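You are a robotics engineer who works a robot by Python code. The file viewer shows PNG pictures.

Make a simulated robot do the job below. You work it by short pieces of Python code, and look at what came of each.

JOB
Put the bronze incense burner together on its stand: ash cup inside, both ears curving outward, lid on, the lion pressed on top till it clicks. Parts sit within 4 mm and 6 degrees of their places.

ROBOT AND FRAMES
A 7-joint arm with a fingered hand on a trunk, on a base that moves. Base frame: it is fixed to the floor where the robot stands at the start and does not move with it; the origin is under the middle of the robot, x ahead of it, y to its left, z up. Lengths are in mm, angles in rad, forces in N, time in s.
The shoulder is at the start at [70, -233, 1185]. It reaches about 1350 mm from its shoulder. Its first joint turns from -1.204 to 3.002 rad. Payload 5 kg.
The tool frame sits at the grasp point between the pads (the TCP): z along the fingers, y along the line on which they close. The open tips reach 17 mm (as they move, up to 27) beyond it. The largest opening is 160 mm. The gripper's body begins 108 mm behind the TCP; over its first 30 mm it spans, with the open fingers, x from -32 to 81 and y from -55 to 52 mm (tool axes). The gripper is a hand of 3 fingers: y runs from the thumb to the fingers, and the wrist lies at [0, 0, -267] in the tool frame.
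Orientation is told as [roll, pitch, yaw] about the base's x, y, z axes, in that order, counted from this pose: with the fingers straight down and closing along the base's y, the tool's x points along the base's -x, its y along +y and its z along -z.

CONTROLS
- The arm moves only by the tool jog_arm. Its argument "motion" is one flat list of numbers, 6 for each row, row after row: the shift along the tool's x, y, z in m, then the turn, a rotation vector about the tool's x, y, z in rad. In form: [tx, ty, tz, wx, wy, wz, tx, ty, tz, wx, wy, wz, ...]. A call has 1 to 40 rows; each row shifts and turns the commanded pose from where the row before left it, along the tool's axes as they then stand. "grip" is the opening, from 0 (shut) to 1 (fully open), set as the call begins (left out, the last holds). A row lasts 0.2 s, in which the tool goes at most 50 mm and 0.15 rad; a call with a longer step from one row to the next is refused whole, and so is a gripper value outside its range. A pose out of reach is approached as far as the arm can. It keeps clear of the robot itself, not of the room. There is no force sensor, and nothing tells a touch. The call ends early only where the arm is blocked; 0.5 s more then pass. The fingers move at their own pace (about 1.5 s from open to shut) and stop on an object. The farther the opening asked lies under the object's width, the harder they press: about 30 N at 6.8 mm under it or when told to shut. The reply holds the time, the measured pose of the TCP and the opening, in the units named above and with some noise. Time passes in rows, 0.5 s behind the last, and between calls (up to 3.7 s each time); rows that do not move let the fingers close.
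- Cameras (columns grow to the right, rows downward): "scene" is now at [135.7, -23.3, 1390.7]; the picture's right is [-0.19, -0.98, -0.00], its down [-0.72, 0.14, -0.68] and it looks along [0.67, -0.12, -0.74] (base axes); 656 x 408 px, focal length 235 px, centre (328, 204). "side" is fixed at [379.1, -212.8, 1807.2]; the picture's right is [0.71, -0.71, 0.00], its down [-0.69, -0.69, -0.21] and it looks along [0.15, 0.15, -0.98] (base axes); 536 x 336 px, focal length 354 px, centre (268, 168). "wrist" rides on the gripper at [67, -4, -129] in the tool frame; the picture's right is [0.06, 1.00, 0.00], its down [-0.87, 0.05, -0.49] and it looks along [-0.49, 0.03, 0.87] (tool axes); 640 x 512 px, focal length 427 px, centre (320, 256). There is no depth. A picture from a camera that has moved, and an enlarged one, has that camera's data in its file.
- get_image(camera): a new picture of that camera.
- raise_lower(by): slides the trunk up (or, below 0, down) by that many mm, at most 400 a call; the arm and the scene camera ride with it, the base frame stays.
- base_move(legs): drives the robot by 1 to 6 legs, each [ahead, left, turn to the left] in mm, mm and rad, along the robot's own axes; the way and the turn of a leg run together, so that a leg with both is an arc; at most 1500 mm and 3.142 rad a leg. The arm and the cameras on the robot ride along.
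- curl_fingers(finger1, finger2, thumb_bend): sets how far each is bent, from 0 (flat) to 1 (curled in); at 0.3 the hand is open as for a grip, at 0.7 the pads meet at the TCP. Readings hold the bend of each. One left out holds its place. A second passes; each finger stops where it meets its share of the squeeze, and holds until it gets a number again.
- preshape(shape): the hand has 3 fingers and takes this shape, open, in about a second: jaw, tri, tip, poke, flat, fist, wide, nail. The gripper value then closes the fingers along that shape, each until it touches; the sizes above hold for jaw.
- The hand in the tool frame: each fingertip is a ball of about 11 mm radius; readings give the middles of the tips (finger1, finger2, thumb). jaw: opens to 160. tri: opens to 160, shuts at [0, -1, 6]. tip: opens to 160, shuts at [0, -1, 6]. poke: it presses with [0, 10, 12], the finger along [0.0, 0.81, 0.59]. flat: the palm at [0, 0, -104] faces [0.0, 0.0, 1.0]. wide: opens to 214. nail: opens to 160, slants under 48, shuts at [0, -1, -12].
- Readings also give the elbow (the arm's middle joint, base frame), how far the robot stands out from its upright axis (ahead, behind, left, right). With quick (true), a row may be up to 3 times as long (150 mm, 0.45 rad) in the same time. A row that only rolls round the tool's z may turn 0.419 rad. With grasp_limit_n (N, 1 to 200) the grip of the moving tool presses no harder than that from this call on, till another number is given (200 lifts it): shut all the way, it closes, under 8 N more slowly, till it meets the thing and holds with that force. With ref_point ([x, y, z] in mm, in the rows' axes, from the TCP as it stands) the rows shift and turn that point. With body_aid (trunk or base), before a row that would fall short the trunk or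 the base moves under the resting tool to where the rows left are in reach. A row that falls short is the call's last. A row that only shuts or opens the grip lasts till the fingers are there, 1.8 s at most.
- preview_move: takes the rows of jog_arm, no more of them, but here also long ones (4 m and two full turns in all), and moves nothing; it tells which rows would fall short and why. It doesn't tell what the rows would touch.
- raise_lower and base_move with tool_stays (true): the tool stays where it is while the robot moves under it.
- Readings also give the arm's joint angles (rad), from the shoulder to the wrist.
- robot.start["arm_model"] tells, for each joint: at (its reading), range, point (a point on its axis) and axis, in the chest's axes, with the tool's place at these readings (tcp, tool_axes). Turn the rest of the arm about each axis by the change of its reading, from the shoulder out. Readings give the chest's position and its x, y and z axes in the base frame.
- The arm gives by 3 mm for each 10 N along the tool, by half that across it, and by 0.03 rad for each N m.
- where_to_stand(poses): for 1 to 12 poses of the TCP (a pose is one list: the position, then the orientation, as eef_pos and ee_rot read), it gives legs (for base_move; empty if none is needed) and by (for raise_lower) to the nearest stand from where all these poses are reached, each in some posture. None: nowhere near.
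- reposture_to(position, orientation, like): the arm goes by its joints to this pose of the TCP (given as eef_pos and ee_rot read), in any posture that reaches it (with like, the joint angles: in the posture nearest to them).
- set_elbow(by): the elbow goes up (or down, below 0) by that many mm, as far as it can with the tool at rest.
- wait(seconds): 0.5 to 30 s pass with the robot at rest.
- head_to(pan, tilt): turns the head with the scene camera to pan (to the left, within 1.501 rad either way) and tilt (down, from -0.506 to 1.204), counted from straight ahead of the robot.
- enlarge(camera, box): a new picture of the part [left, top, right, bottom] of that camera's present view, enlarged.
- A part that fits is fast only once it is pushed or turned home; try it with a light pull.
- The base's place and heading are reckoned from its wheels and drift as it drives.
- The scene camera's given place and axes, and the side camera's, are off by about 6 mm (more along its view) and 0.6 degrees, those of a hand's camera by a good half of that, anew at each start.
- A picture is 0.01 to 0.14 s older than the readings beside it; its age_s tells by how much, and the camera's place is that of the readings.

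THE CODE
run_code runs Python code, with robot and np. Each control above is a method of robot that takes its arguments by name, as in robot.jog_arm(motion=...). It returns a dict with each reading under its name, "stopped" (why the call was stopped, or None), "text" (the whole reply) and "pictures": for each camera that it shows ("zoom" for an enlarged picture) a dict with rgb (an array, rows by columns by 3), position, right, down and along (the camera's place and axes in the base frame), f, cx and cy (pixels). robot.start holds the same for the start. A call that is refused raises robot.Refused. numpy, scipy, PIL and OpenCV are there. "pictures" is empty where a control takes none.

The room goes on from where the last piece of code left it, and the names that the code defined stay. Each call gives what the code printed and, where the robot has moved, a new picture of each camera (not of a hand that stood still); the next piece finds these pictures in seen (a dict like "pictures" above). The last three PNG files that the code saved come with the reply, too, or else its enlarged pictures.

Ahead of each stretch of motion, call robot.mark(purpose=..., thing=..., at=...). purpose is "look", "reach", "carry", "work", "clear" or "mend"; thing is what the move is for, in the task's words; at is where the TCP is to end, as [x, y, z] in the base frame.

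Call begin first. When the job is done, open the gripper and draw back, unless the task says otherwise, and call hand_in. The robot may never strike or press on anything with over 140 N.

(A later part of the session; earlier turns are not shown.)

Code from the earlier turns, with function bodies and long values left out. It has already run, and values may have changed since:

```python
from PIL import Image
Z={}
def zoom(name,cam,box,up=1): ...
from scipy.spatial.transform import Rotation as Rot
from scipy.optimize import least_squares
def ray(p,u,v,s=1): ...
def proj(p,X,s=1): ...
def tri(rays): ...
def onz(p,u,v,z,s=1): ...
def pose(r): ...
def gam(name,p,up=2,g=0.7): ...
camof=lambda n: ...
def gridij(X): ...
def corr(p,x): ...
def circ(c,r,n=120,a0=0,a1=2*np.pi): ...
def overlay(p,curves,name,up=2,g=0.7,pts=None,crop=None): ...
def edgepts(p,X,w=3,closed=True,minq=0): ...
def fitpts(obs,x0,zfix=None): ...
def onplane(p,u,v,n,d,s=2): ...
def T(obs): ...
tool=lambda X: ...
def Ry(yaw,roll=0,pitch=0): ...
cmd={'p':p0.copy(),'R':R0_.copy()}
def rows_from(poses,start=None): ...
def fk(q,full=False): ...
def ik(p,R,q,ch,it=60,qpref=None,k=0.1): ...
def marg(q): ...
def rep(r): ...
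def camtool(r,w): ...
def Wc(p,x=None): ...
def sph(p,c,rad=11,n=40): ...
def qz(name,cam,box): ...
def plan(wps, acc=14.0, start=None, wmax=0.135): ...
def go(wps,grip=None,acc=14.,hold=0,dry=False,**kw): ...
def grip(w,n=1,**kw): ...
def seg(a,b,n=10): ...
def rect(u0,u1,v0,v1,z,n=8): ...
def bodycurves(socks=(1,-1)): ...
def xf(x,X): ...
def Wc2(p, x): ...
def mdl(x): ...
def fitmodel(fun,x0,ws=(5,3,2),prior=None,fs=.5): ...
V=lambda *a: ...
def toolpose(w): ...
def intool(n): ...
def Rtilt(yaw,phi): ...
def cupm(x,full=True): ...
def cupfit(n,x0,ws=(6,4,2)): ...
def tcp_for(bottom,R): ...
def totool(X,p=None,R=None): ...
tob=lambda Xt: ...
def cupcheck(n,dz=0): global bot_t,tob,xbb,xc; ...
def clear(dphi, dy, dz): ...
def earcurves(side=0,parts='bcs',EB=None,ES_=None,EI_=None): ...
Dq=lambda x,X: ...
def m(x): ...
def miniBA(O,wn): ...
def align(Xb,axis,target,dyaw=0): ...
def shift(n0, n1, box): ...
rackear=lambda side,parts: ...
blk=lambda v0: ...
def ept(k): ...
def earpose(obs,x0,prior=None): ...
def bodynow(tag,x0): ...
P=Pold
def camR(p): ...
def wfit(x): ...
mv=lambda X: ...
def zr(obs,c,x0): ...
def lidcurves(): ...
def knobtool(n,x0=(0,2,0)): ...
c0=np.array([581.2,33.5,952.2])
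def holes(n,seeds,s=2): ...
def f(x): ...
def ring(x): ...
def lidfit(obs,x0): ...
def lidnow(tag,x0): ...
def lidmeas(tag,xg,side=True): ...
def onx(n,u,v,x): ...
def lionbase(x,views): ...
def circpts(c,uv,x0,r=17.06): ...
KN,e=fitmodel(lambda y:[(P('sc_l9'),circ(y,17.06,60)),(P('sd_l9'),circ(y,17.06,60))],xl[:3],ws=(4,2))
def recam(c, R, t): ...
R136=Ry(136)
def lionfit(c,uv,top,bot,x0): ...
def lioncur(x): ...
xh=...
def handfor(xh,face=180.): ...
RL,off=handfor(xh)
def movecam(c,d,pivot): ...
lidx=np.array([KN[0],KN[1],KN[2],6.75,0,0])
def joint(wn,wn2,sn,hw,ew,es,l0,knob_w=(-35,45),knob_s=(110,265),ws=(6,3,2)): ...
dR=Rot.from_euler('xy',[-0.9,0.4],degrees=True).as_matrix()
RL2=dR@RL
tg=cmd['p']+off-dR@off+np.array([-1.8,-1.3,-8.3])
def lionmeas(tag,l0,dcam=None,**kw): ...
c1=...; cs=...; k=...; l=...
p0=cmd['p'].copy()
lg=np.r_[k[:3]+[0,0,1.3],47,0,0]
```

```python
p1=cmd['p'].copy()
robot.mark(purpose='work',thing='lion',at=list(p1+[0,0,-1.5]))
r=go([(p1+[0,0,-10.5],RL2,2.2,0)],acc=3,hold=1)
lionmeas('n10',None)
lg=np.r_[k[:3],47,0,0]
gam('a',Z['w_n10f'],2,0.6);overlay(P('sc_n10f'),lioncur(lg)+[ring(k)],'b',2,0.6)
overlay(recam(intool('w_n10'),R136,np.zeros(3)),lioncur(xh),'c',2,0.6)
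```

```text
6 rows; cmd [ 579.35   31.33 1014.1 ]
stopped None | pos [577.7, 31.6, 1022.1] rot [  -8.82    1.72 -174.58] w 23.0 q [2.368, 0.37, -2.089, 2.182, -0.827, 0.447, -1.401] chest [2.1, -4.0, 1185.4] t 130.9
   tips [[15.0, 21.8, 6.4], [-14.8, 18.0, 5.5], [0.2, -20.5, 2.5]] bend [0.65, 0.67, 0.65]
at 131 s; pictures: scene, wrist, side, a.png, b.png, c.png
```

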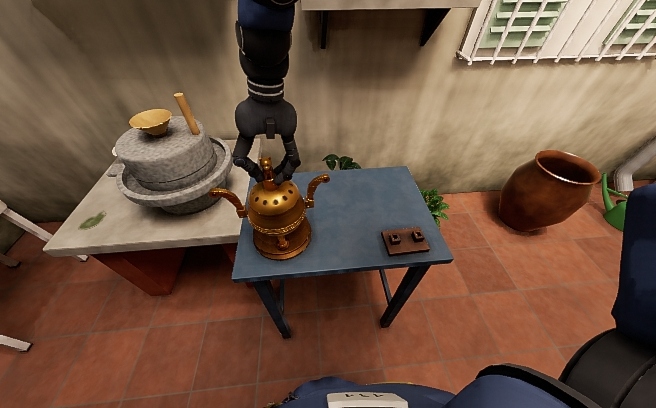

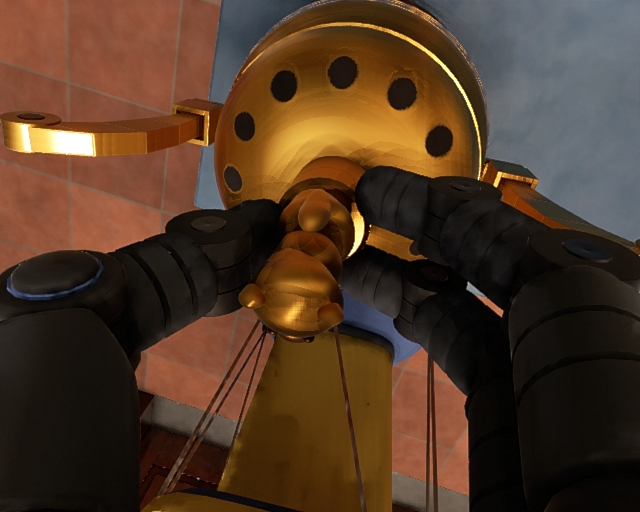

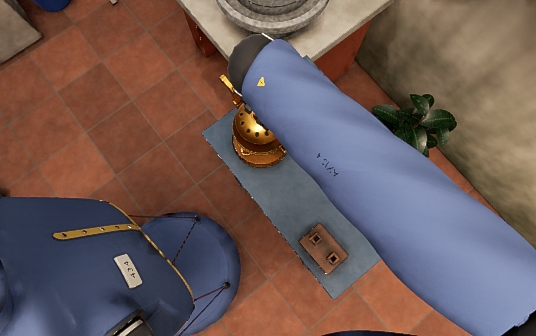

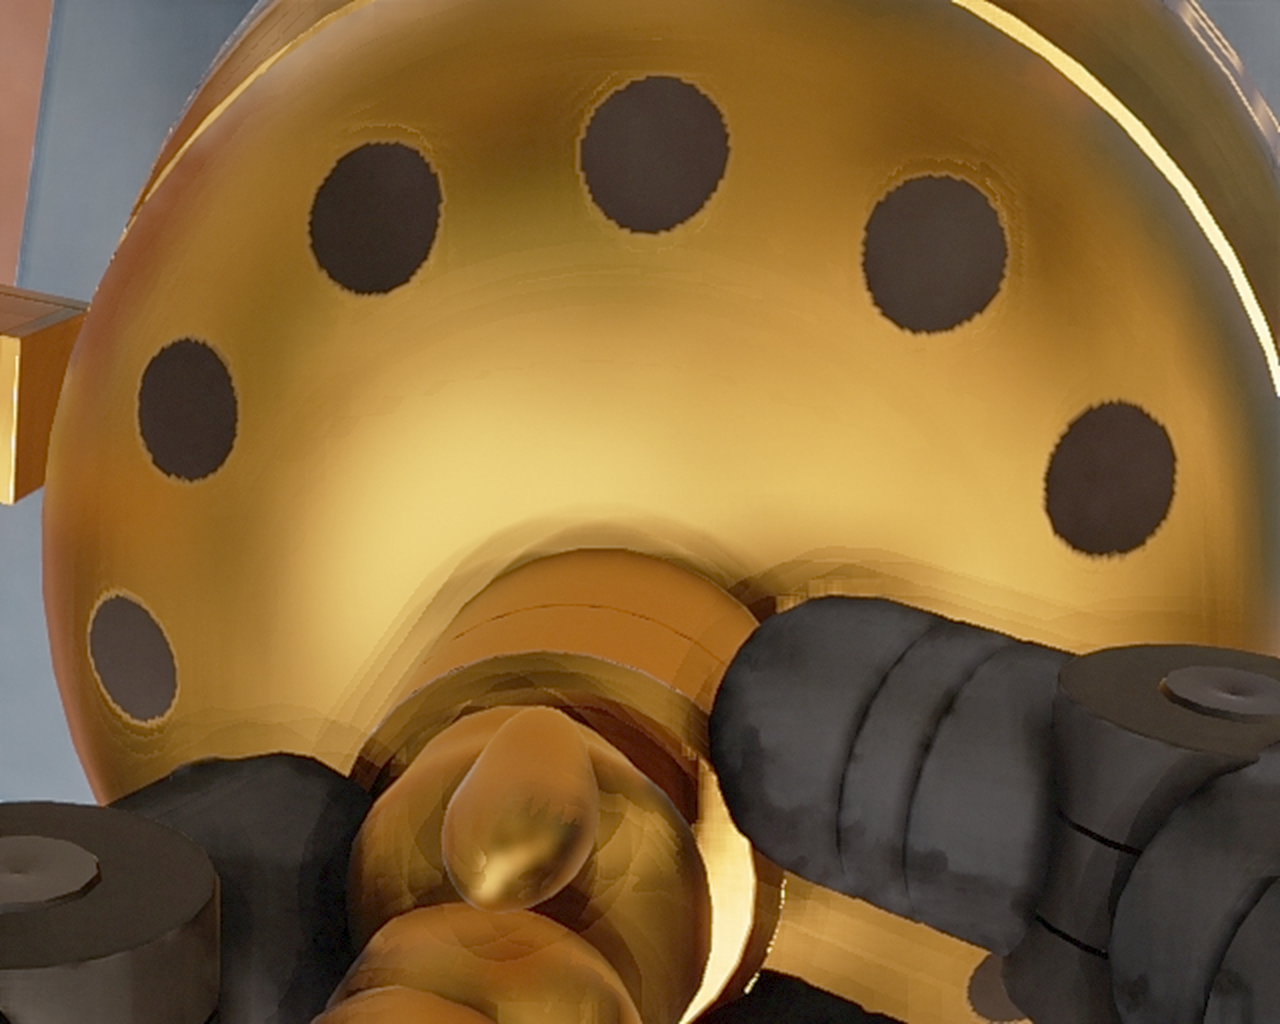

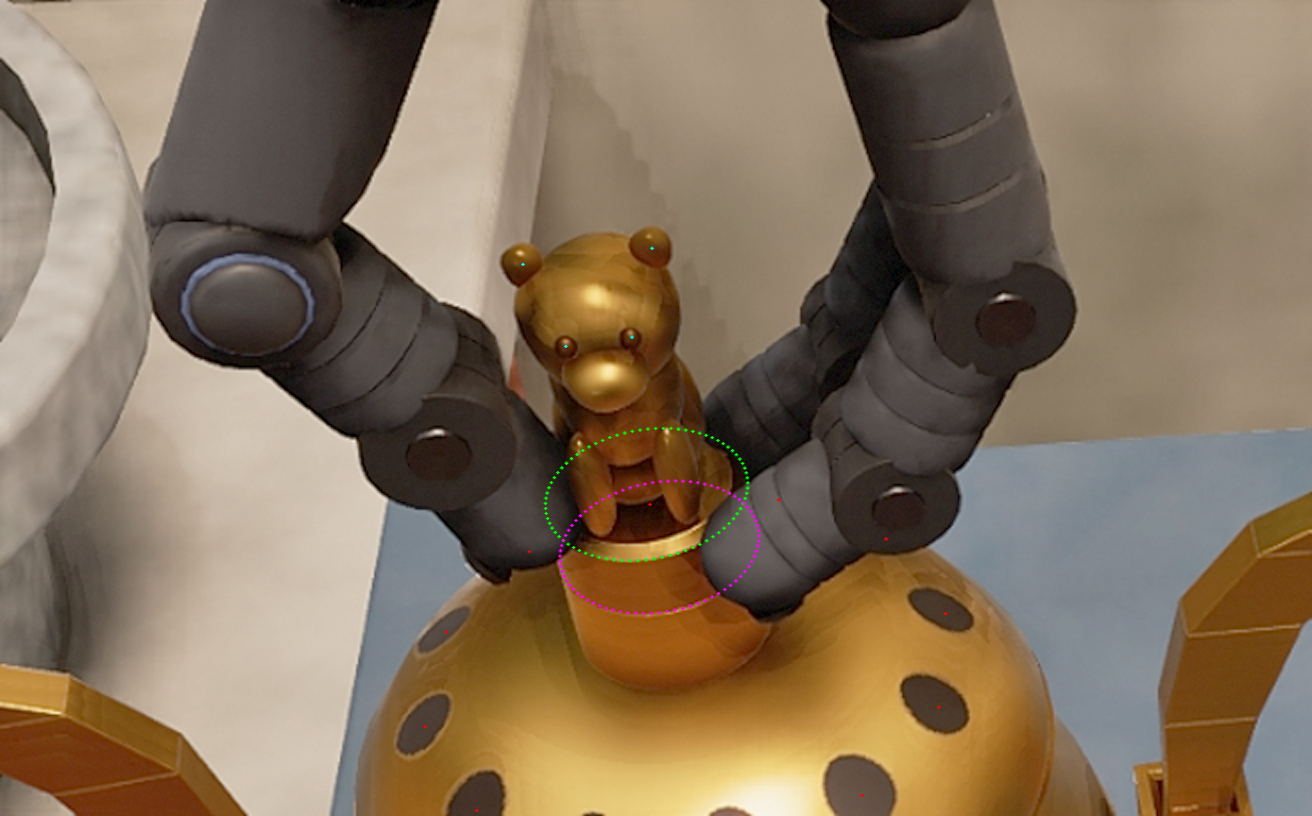

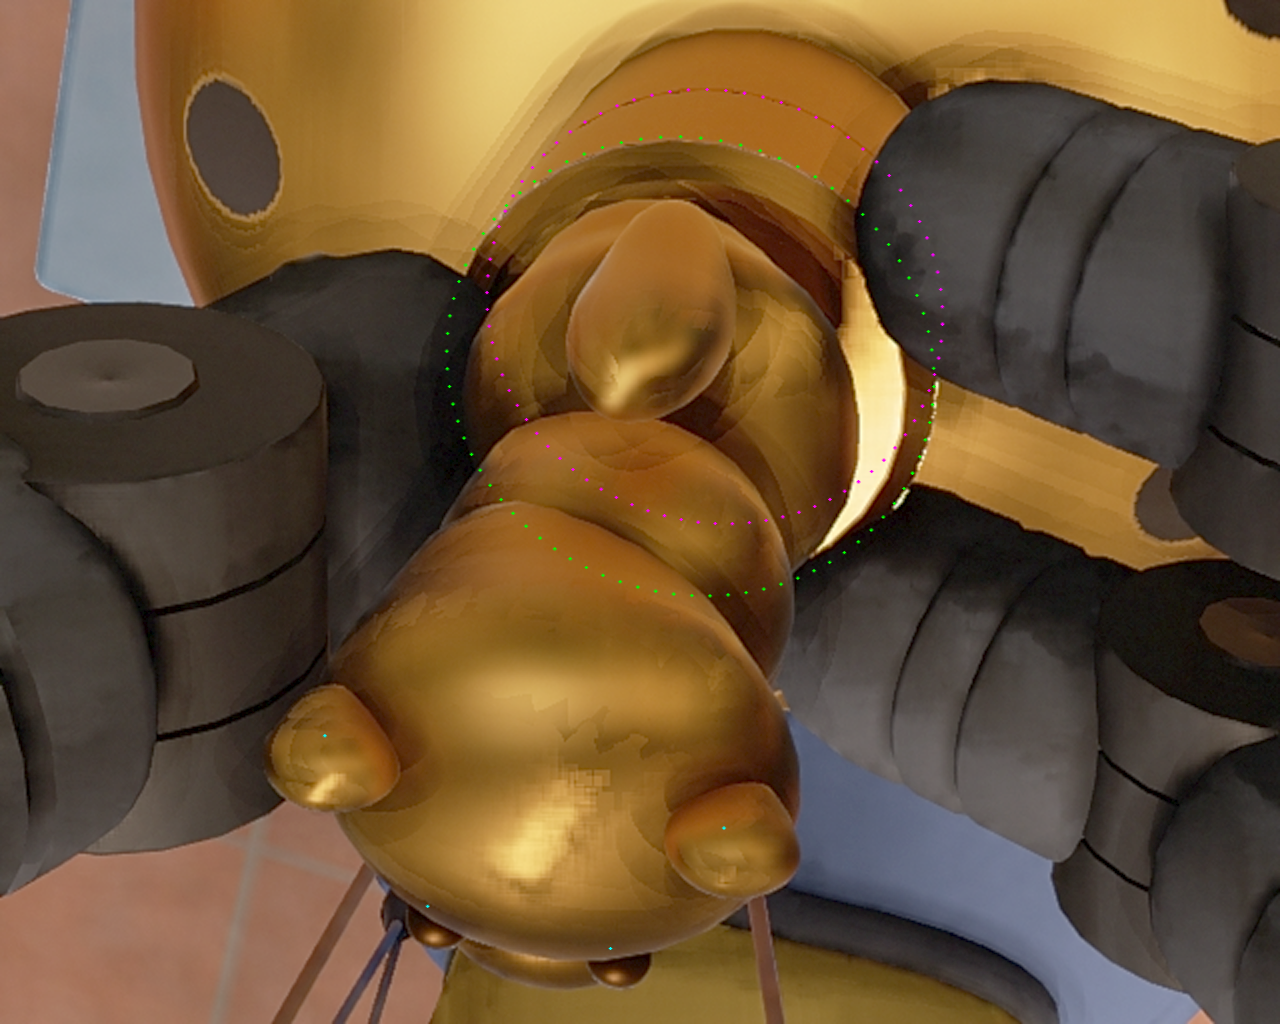

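```python
r=go([(p1+[0,0,3.0],RL2,4,0)],acc=4)
lionmeas('n11',None)
gam('a',Z['w_n11f'],2,0.6);overlay(P('sc_n11f'),lioncur(lg)+[ring(k)],'b',2,0.6)
qz('sc_n11b','scene',[222,150,332,218]);gam('c',Z['sc_n11b'],2,0.55)
```

```text
4 rows; cmd [ 579.35   31.33 1027.6 ]
stopped None | pos [578.8, 32.6, 1026.8] rot [  -8.54    1.55 -174.47] w 22.4 q [2.375, 0.37, -2.08, 2.18, -0.836, 0.459, -1.4] chest [5.4, -2.4, 1185.1] t 132.1
   tips [[15.0, 21.8, 6.4], [-14.8, 18.0, 5.5], [0.0, -20.1, 4.1]] bend [0.65, 0.67, 0.65]
at 132 s; pictures: scene, wrist, side, a.png, b.png, c.png
```

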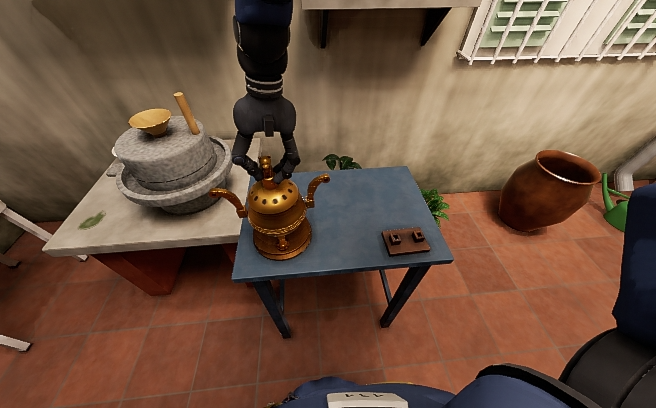

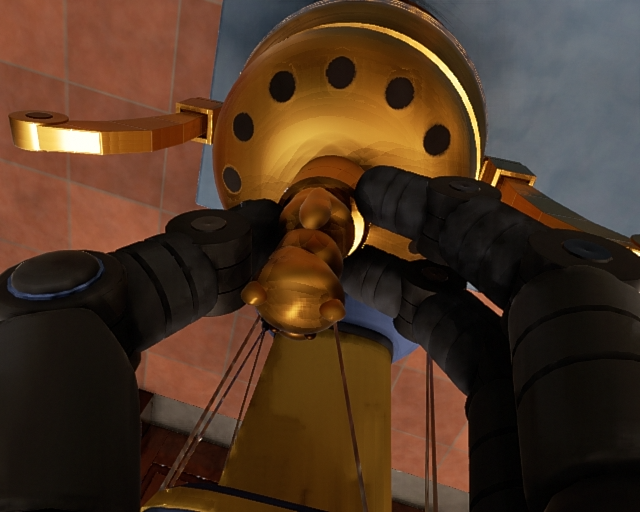

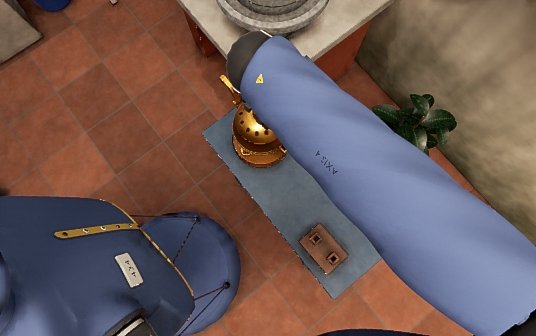

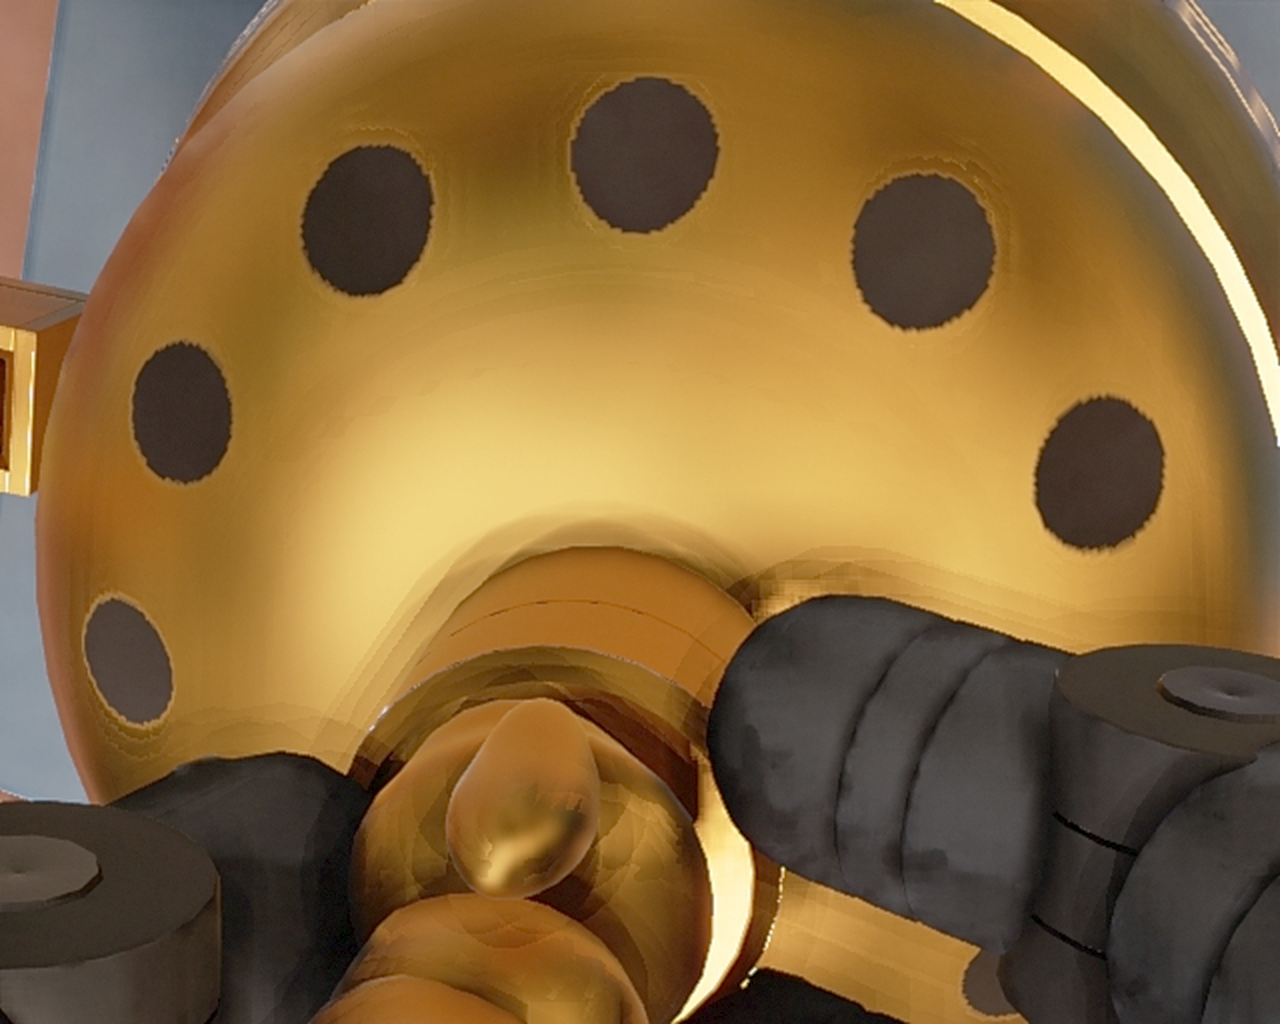

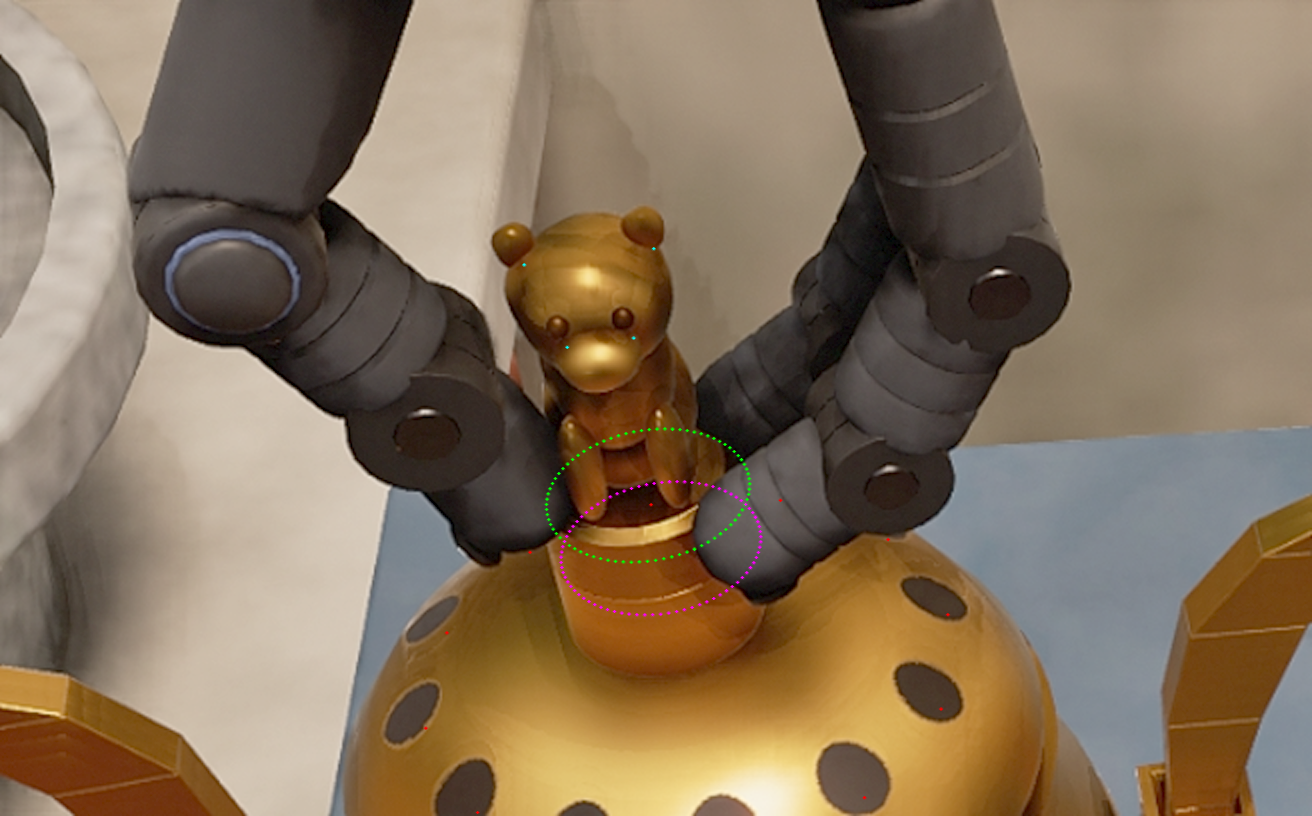

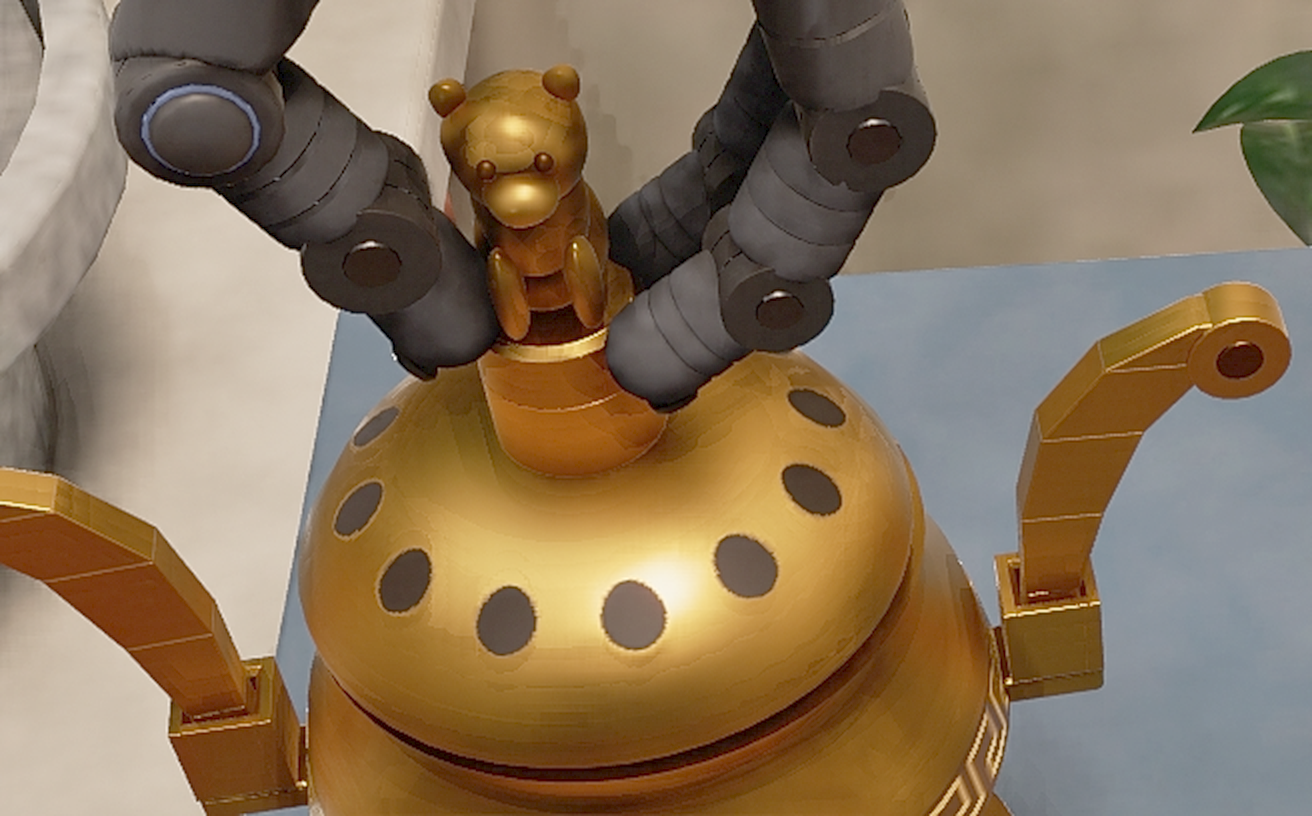

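```python
h1=holes('sc_n11b',[(358,509),(405,580),(507,620),(633,614),(745,565),(812,489),(816,407)])
qz('w_n11r','wrist',[190,0,510,256]);cw=P('w_n11r')
hw=holes('w_n11f',[(128,660),(181,412),(367,220),(644,154),(922,251),(1099,472)])
piv=toolpose(Z['w_n11r'])[0]
def lidrim(sn,h1,wf,hw,wr,x0,arc=(-70,5)):
    cs,cf,cr=P(sn),P(wf),P(wr);piv=toolpose(Z[wr])[0]
    X=ring(x0)
    i1=np.argmin(np.linalg.norm(proj(cs,X)[None]-h1[:,None,:2],axis=2),1);i2=np.argmin(np.linalg.norm(proj(cf,X)[None]-hw[:,None,:2],axis=2),1)
    pts=lambda x:np.r_[((proj(cs,ring(x[6:]))[i1]-h1[:,:2])*2).ravel(),((proj(movecam(cf,x[:6],piv),ring(x[6:]))[i2]-hw[:,:2])*1.5).ravel(),x[:3]/3,x[3:6]/.2]
    x=least_squares(pts,np.r_[2,2,1,0,0,0,x0]).x
    x,e=fitmodel(lambda x:[(movecam(cr,x[:6],piv),circ(c0,64.3,80,np.radians(arc[0]),np.radians(arc[1])))],x,ws=(5,3,2),prior=pts)
    print('lid',x[6:],'dome edge centre - rim',xf(x[6:],np.array([[0,0,-52.3]]))[0]-c0,'e',e,'cam',x[:6])
    return x,movecam(cr,x[:6],piv)
x,cr=lidrim('sc_n11b',h1,'w_n11f',hw,'w_n11r',np.array([581,34.5,1008,6.7,0,0]))
overlay(cr,[circ(c0,64.3,150),ring(x[6:])],'a',2,0.6)
```

```text
lid [ 582.48   34.51 1007.81    6.95   -0.1     0.4 ] dome edge centre - rim [0.91 0.92 3.31] e 0.4577960782423549 cam [ 3.28  1.79  1.69 -0.51 -0.15  0.  ]
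at 132 s; pictures: a.png
```

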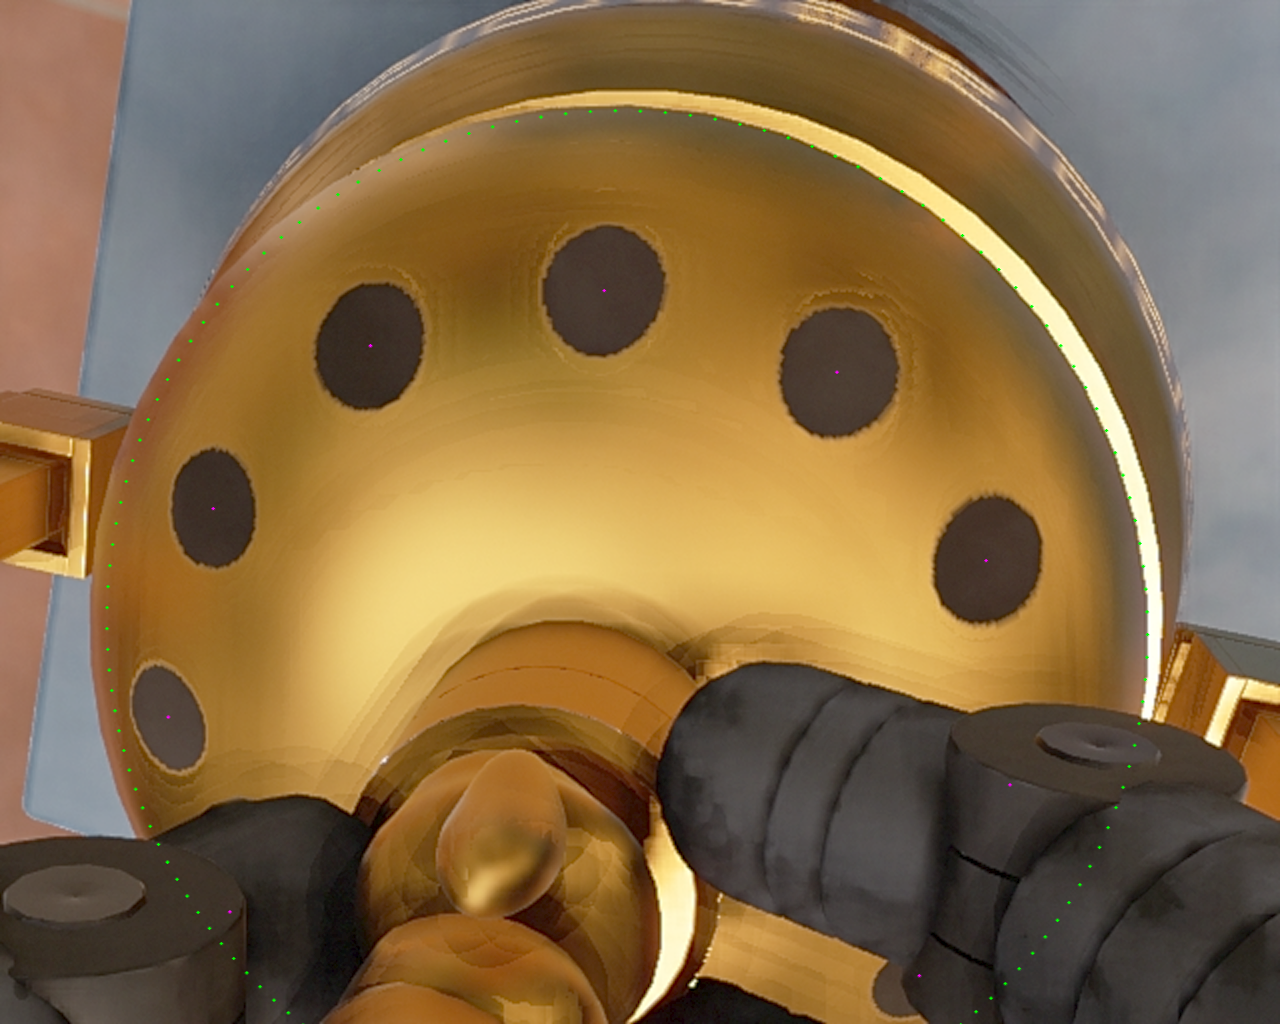

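```python
robot.mark(purpose='carry',thing='lid with the lion',at=list(p1+[0,-0.4,-1.5]))
r=go([(p1+[0,-0.5,-3.5],RL2,2.5,0)],acc=3)
qz('sc_n12b','scene',[222,150,332,218]);qz('w_n12r','wrist',[190,0,510,256])
overlay(P('sc_n12b'),[circ(c0,64.3,150),ring(lidx)],'a',2,0.55);gam('b',Z['w_n12r'],2,0.6)
X=ring(lidx);a=(np.arange(12)*30+6.75)%360
h1=holes('sc_n12b',proj(P('sc_n12b'),X[[3,4,5,6,7,8,9]]),1);print(h1[:,2])
print(lidfit([(P('sc_n12b'),h1,1)],lidx))
```

```text
3 rows; cmd [ 579.35   30.83 1021.1 ]
stopped None | pos [578.9, 31.5, 1023.6] rot [  -8.54    1.55 -174.58] w 22.4 q [2.368, 0.368, -2.082, 2.182, -0.836, 0.45, -1.4] chest [5.3, -2.5, 1185.4] t 132.9
   tips [[15.0, 21.8, 6.4], [-14.8, 18.0, 5.5], [0.0, -20.1, 4.1]] bend [0.65, 0.67, 0.65]
[372. 577. 716. 717. 682. 498. 334.]
(array([ 583.27,   33.96, 1003.77,    7.34,   -0.  ,   -0.07]), np.float64(0.09626653118028473))
at 133 s; pictures: scene, wrist, side, a.png, b.png
```

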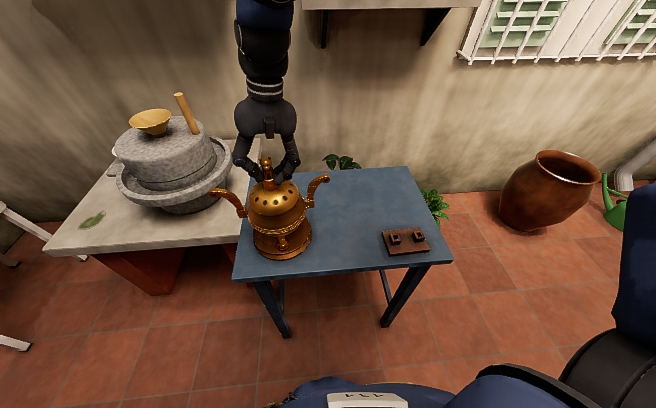

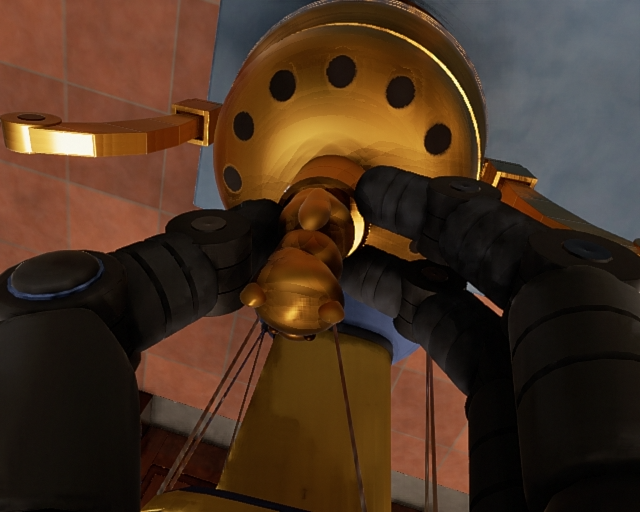

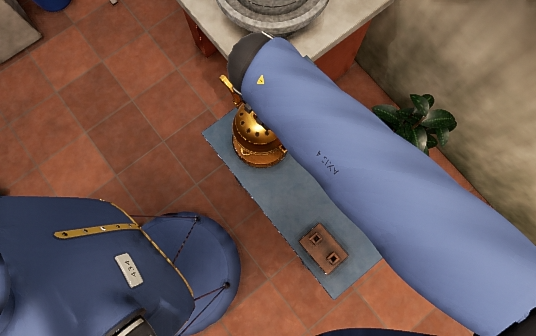

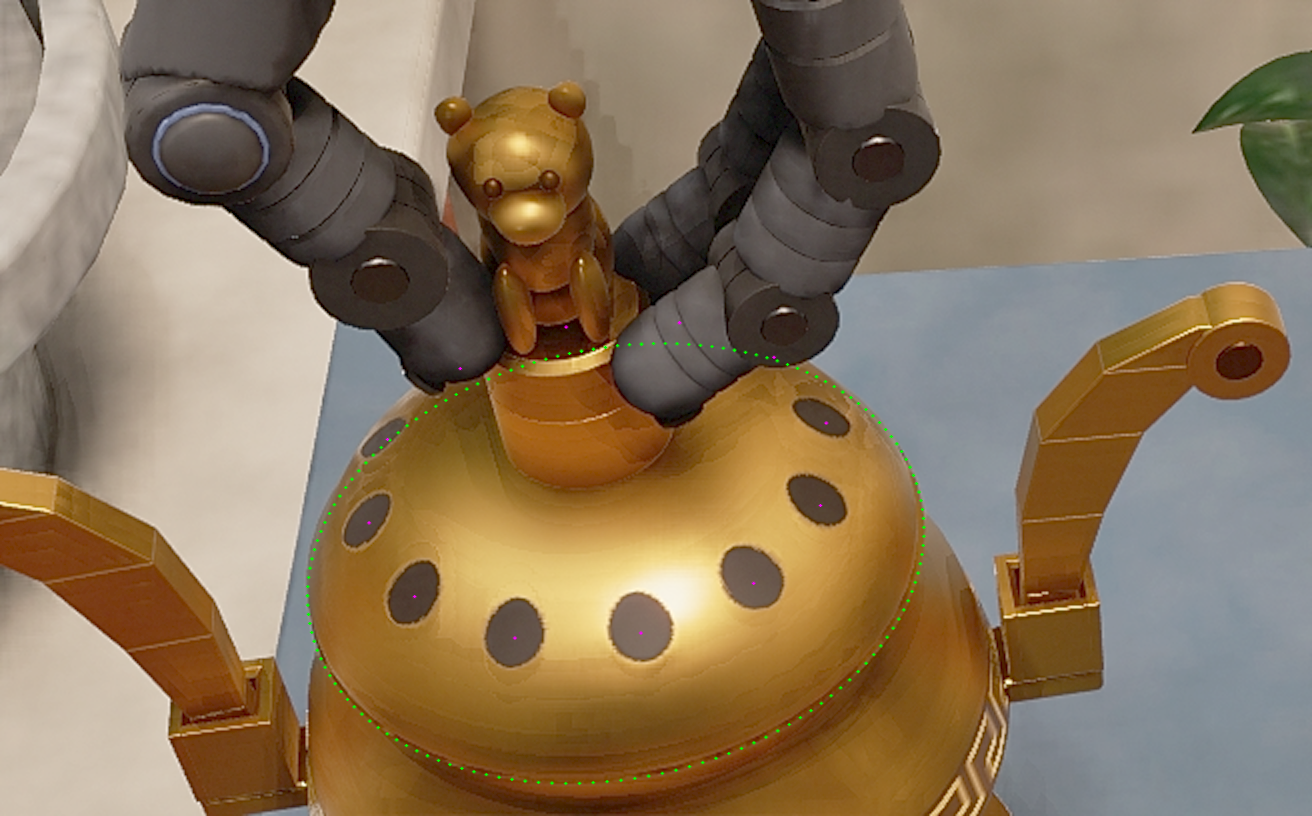

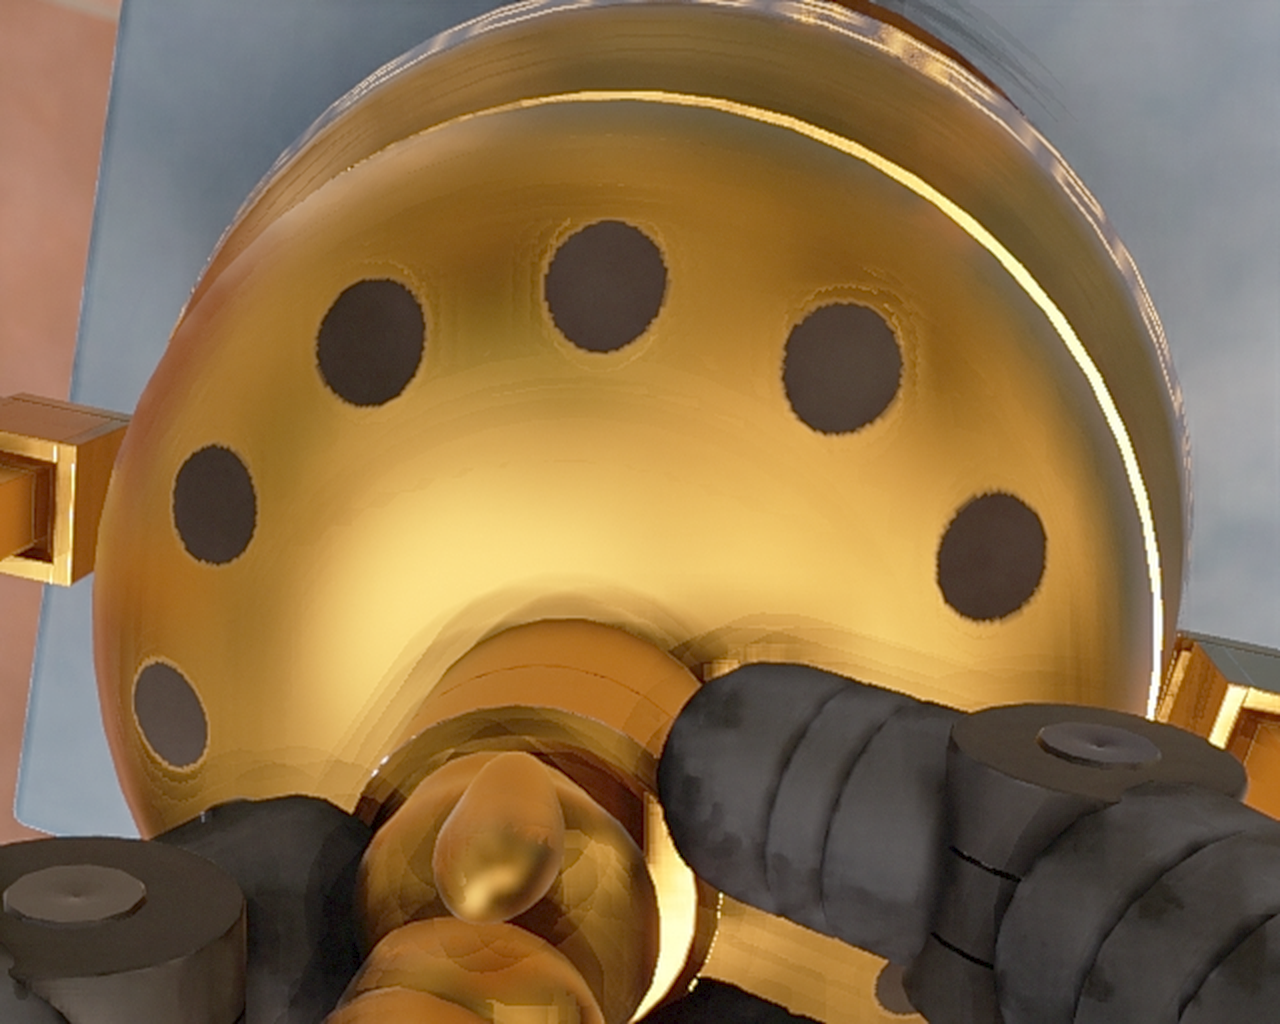

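```python
p2=cmd['p'].copy()
end=np.array([600.,-200,1160])
robot.mark(purpose='clear',thing='lion',at=list(end))
r=go([(p2+[0,0,5],RL2,2,0),(p2+[0,0,135],RL2,32,35),(end,Ry(170),40,0)],grip=90,acc=10)
qz('sc_f','scene',[200,135,345,265]);qz('sd_f','side',[205,65,320,175])
gam('a',Z['sc_f'],2,0.65);gam('b',Z['sd_f'],2,0.7)
```

```text
16 rows; cmd [ 600. -200. 1160.]
stopped None | pos [600.4, -202.4, 1161.9] rot [ -0.06  -0.06 170.17] w 88.7 q [2.639, 0.627, -2.22, 2.11, -1.211, 0.73, -1.635] chest [4.5, -4.2, 1184.3] t 136.9
   tips [[15.1, 55.0, 7.6], [-15.1, 54.4, 6.6], [0.2, -56.9, 5.6]] bend [0.48, 0.48, 0.48]
at 137 s; pictures: scene, wrist, side, a.png, b.png
```

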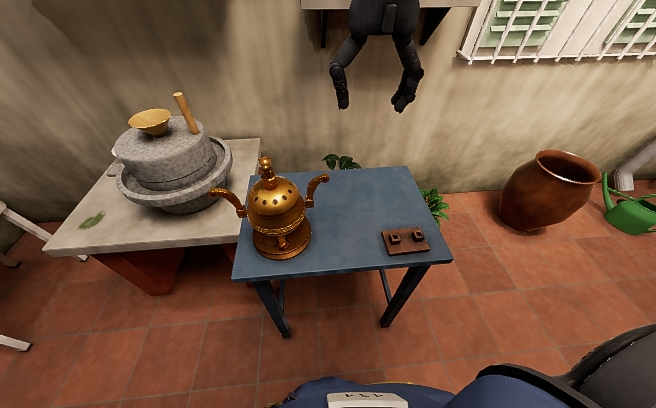

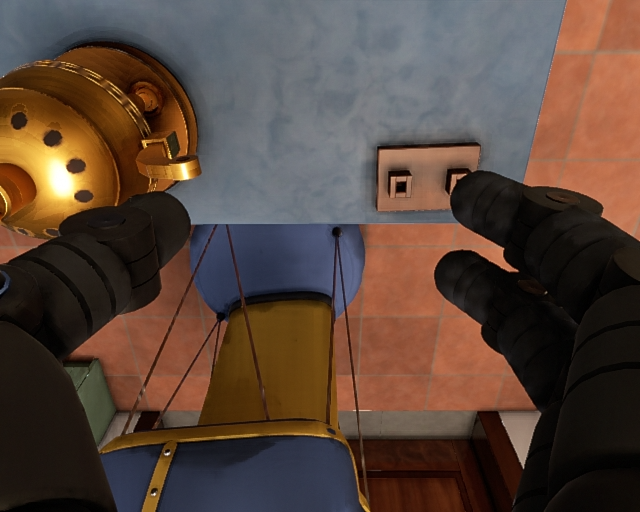

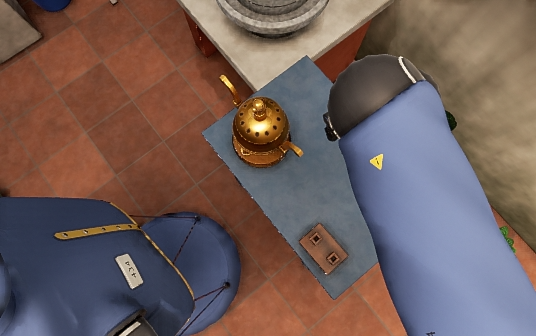

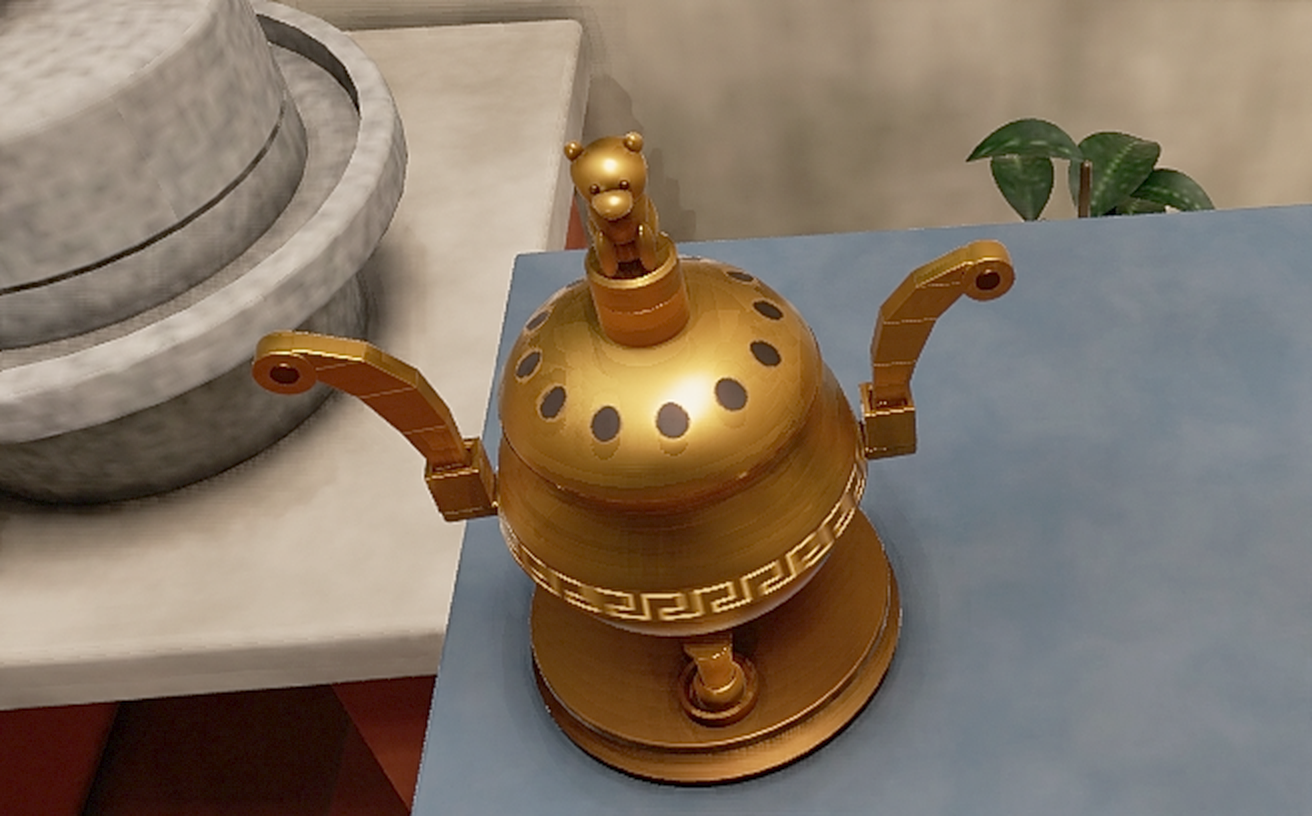

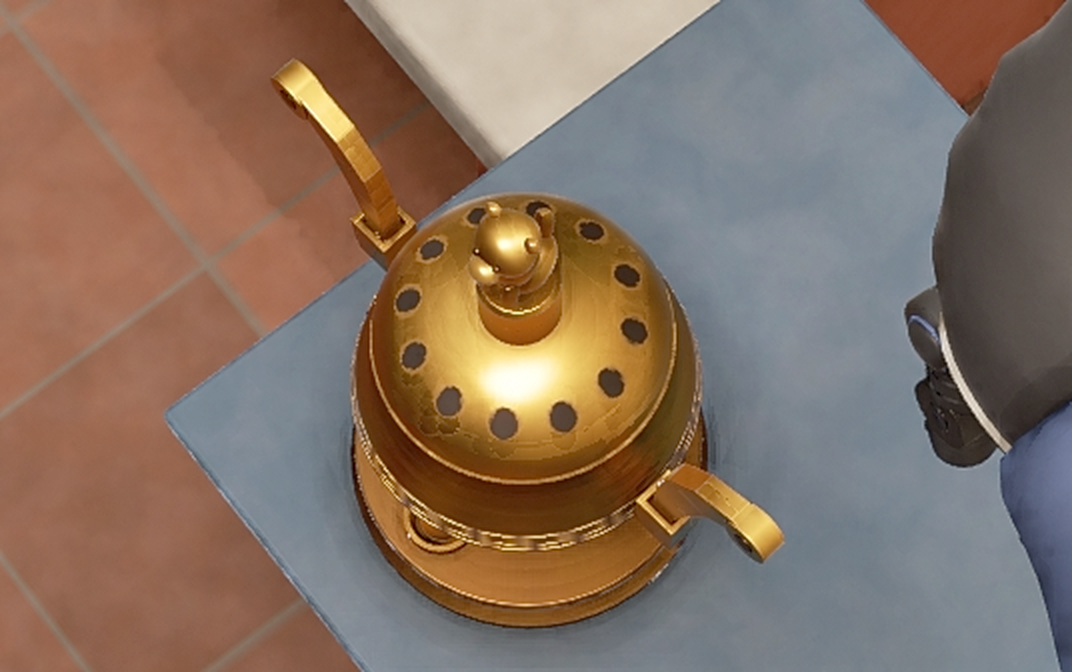

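```python
xl=lidmeas('fin',lidx.copy());print('lid - rim',xl[:3]-c0)
qz('sc_eA','scene',[204,180,260,224]);qz('sc_eB','scene',[292,168,340,214])
qz('sd_eA','side',[212,68,252,112]);qz('sd_eB','side',[276,132,312,164])
def tile(names,f):
    ims=[np.asarray(Image.fromarray(Z[n]['rgb'])) for n in names]
    H=max(i.shape[0] for i in ims);a=np.concatenate([np.pad(i,((0,H-i.shape[0]),(0,0),(0,0))) for i in ims],1)
    Image.fromarray((255*(a/255.)**.6).astype(np.uint8)).save(f+'.png');print([i.shape for i in ims])
tile(['sc_eA','sc_eB'],'a');tile(['sd_eA','sd_eB'],'b')
qz('sc_lf','scene',[247,150,293,192]);lg=np.r_[xl[:2],KN[2],47.5,0,0];overlay(P('sc_lf'),lioncur(lg),'c',2,0.6)
```

```text
scene only 7 (array([ 582.98,   34.12, 1003.96,    7.37,   -0.02,   -0.13]), np.float64(0.08726473569418504))
both 3 [ 581.82   34.1  1005.13    7.36   -0.13   -0.03] 0.2783135642416227
lid - rim [ 0.62  0.6  52.93]
[(408, 656, 3), (408, 656, 3)]
[(336, 536, 3), (336, 536, 3)]
at 137 s; pictures: a.png, b.png, c.png
```

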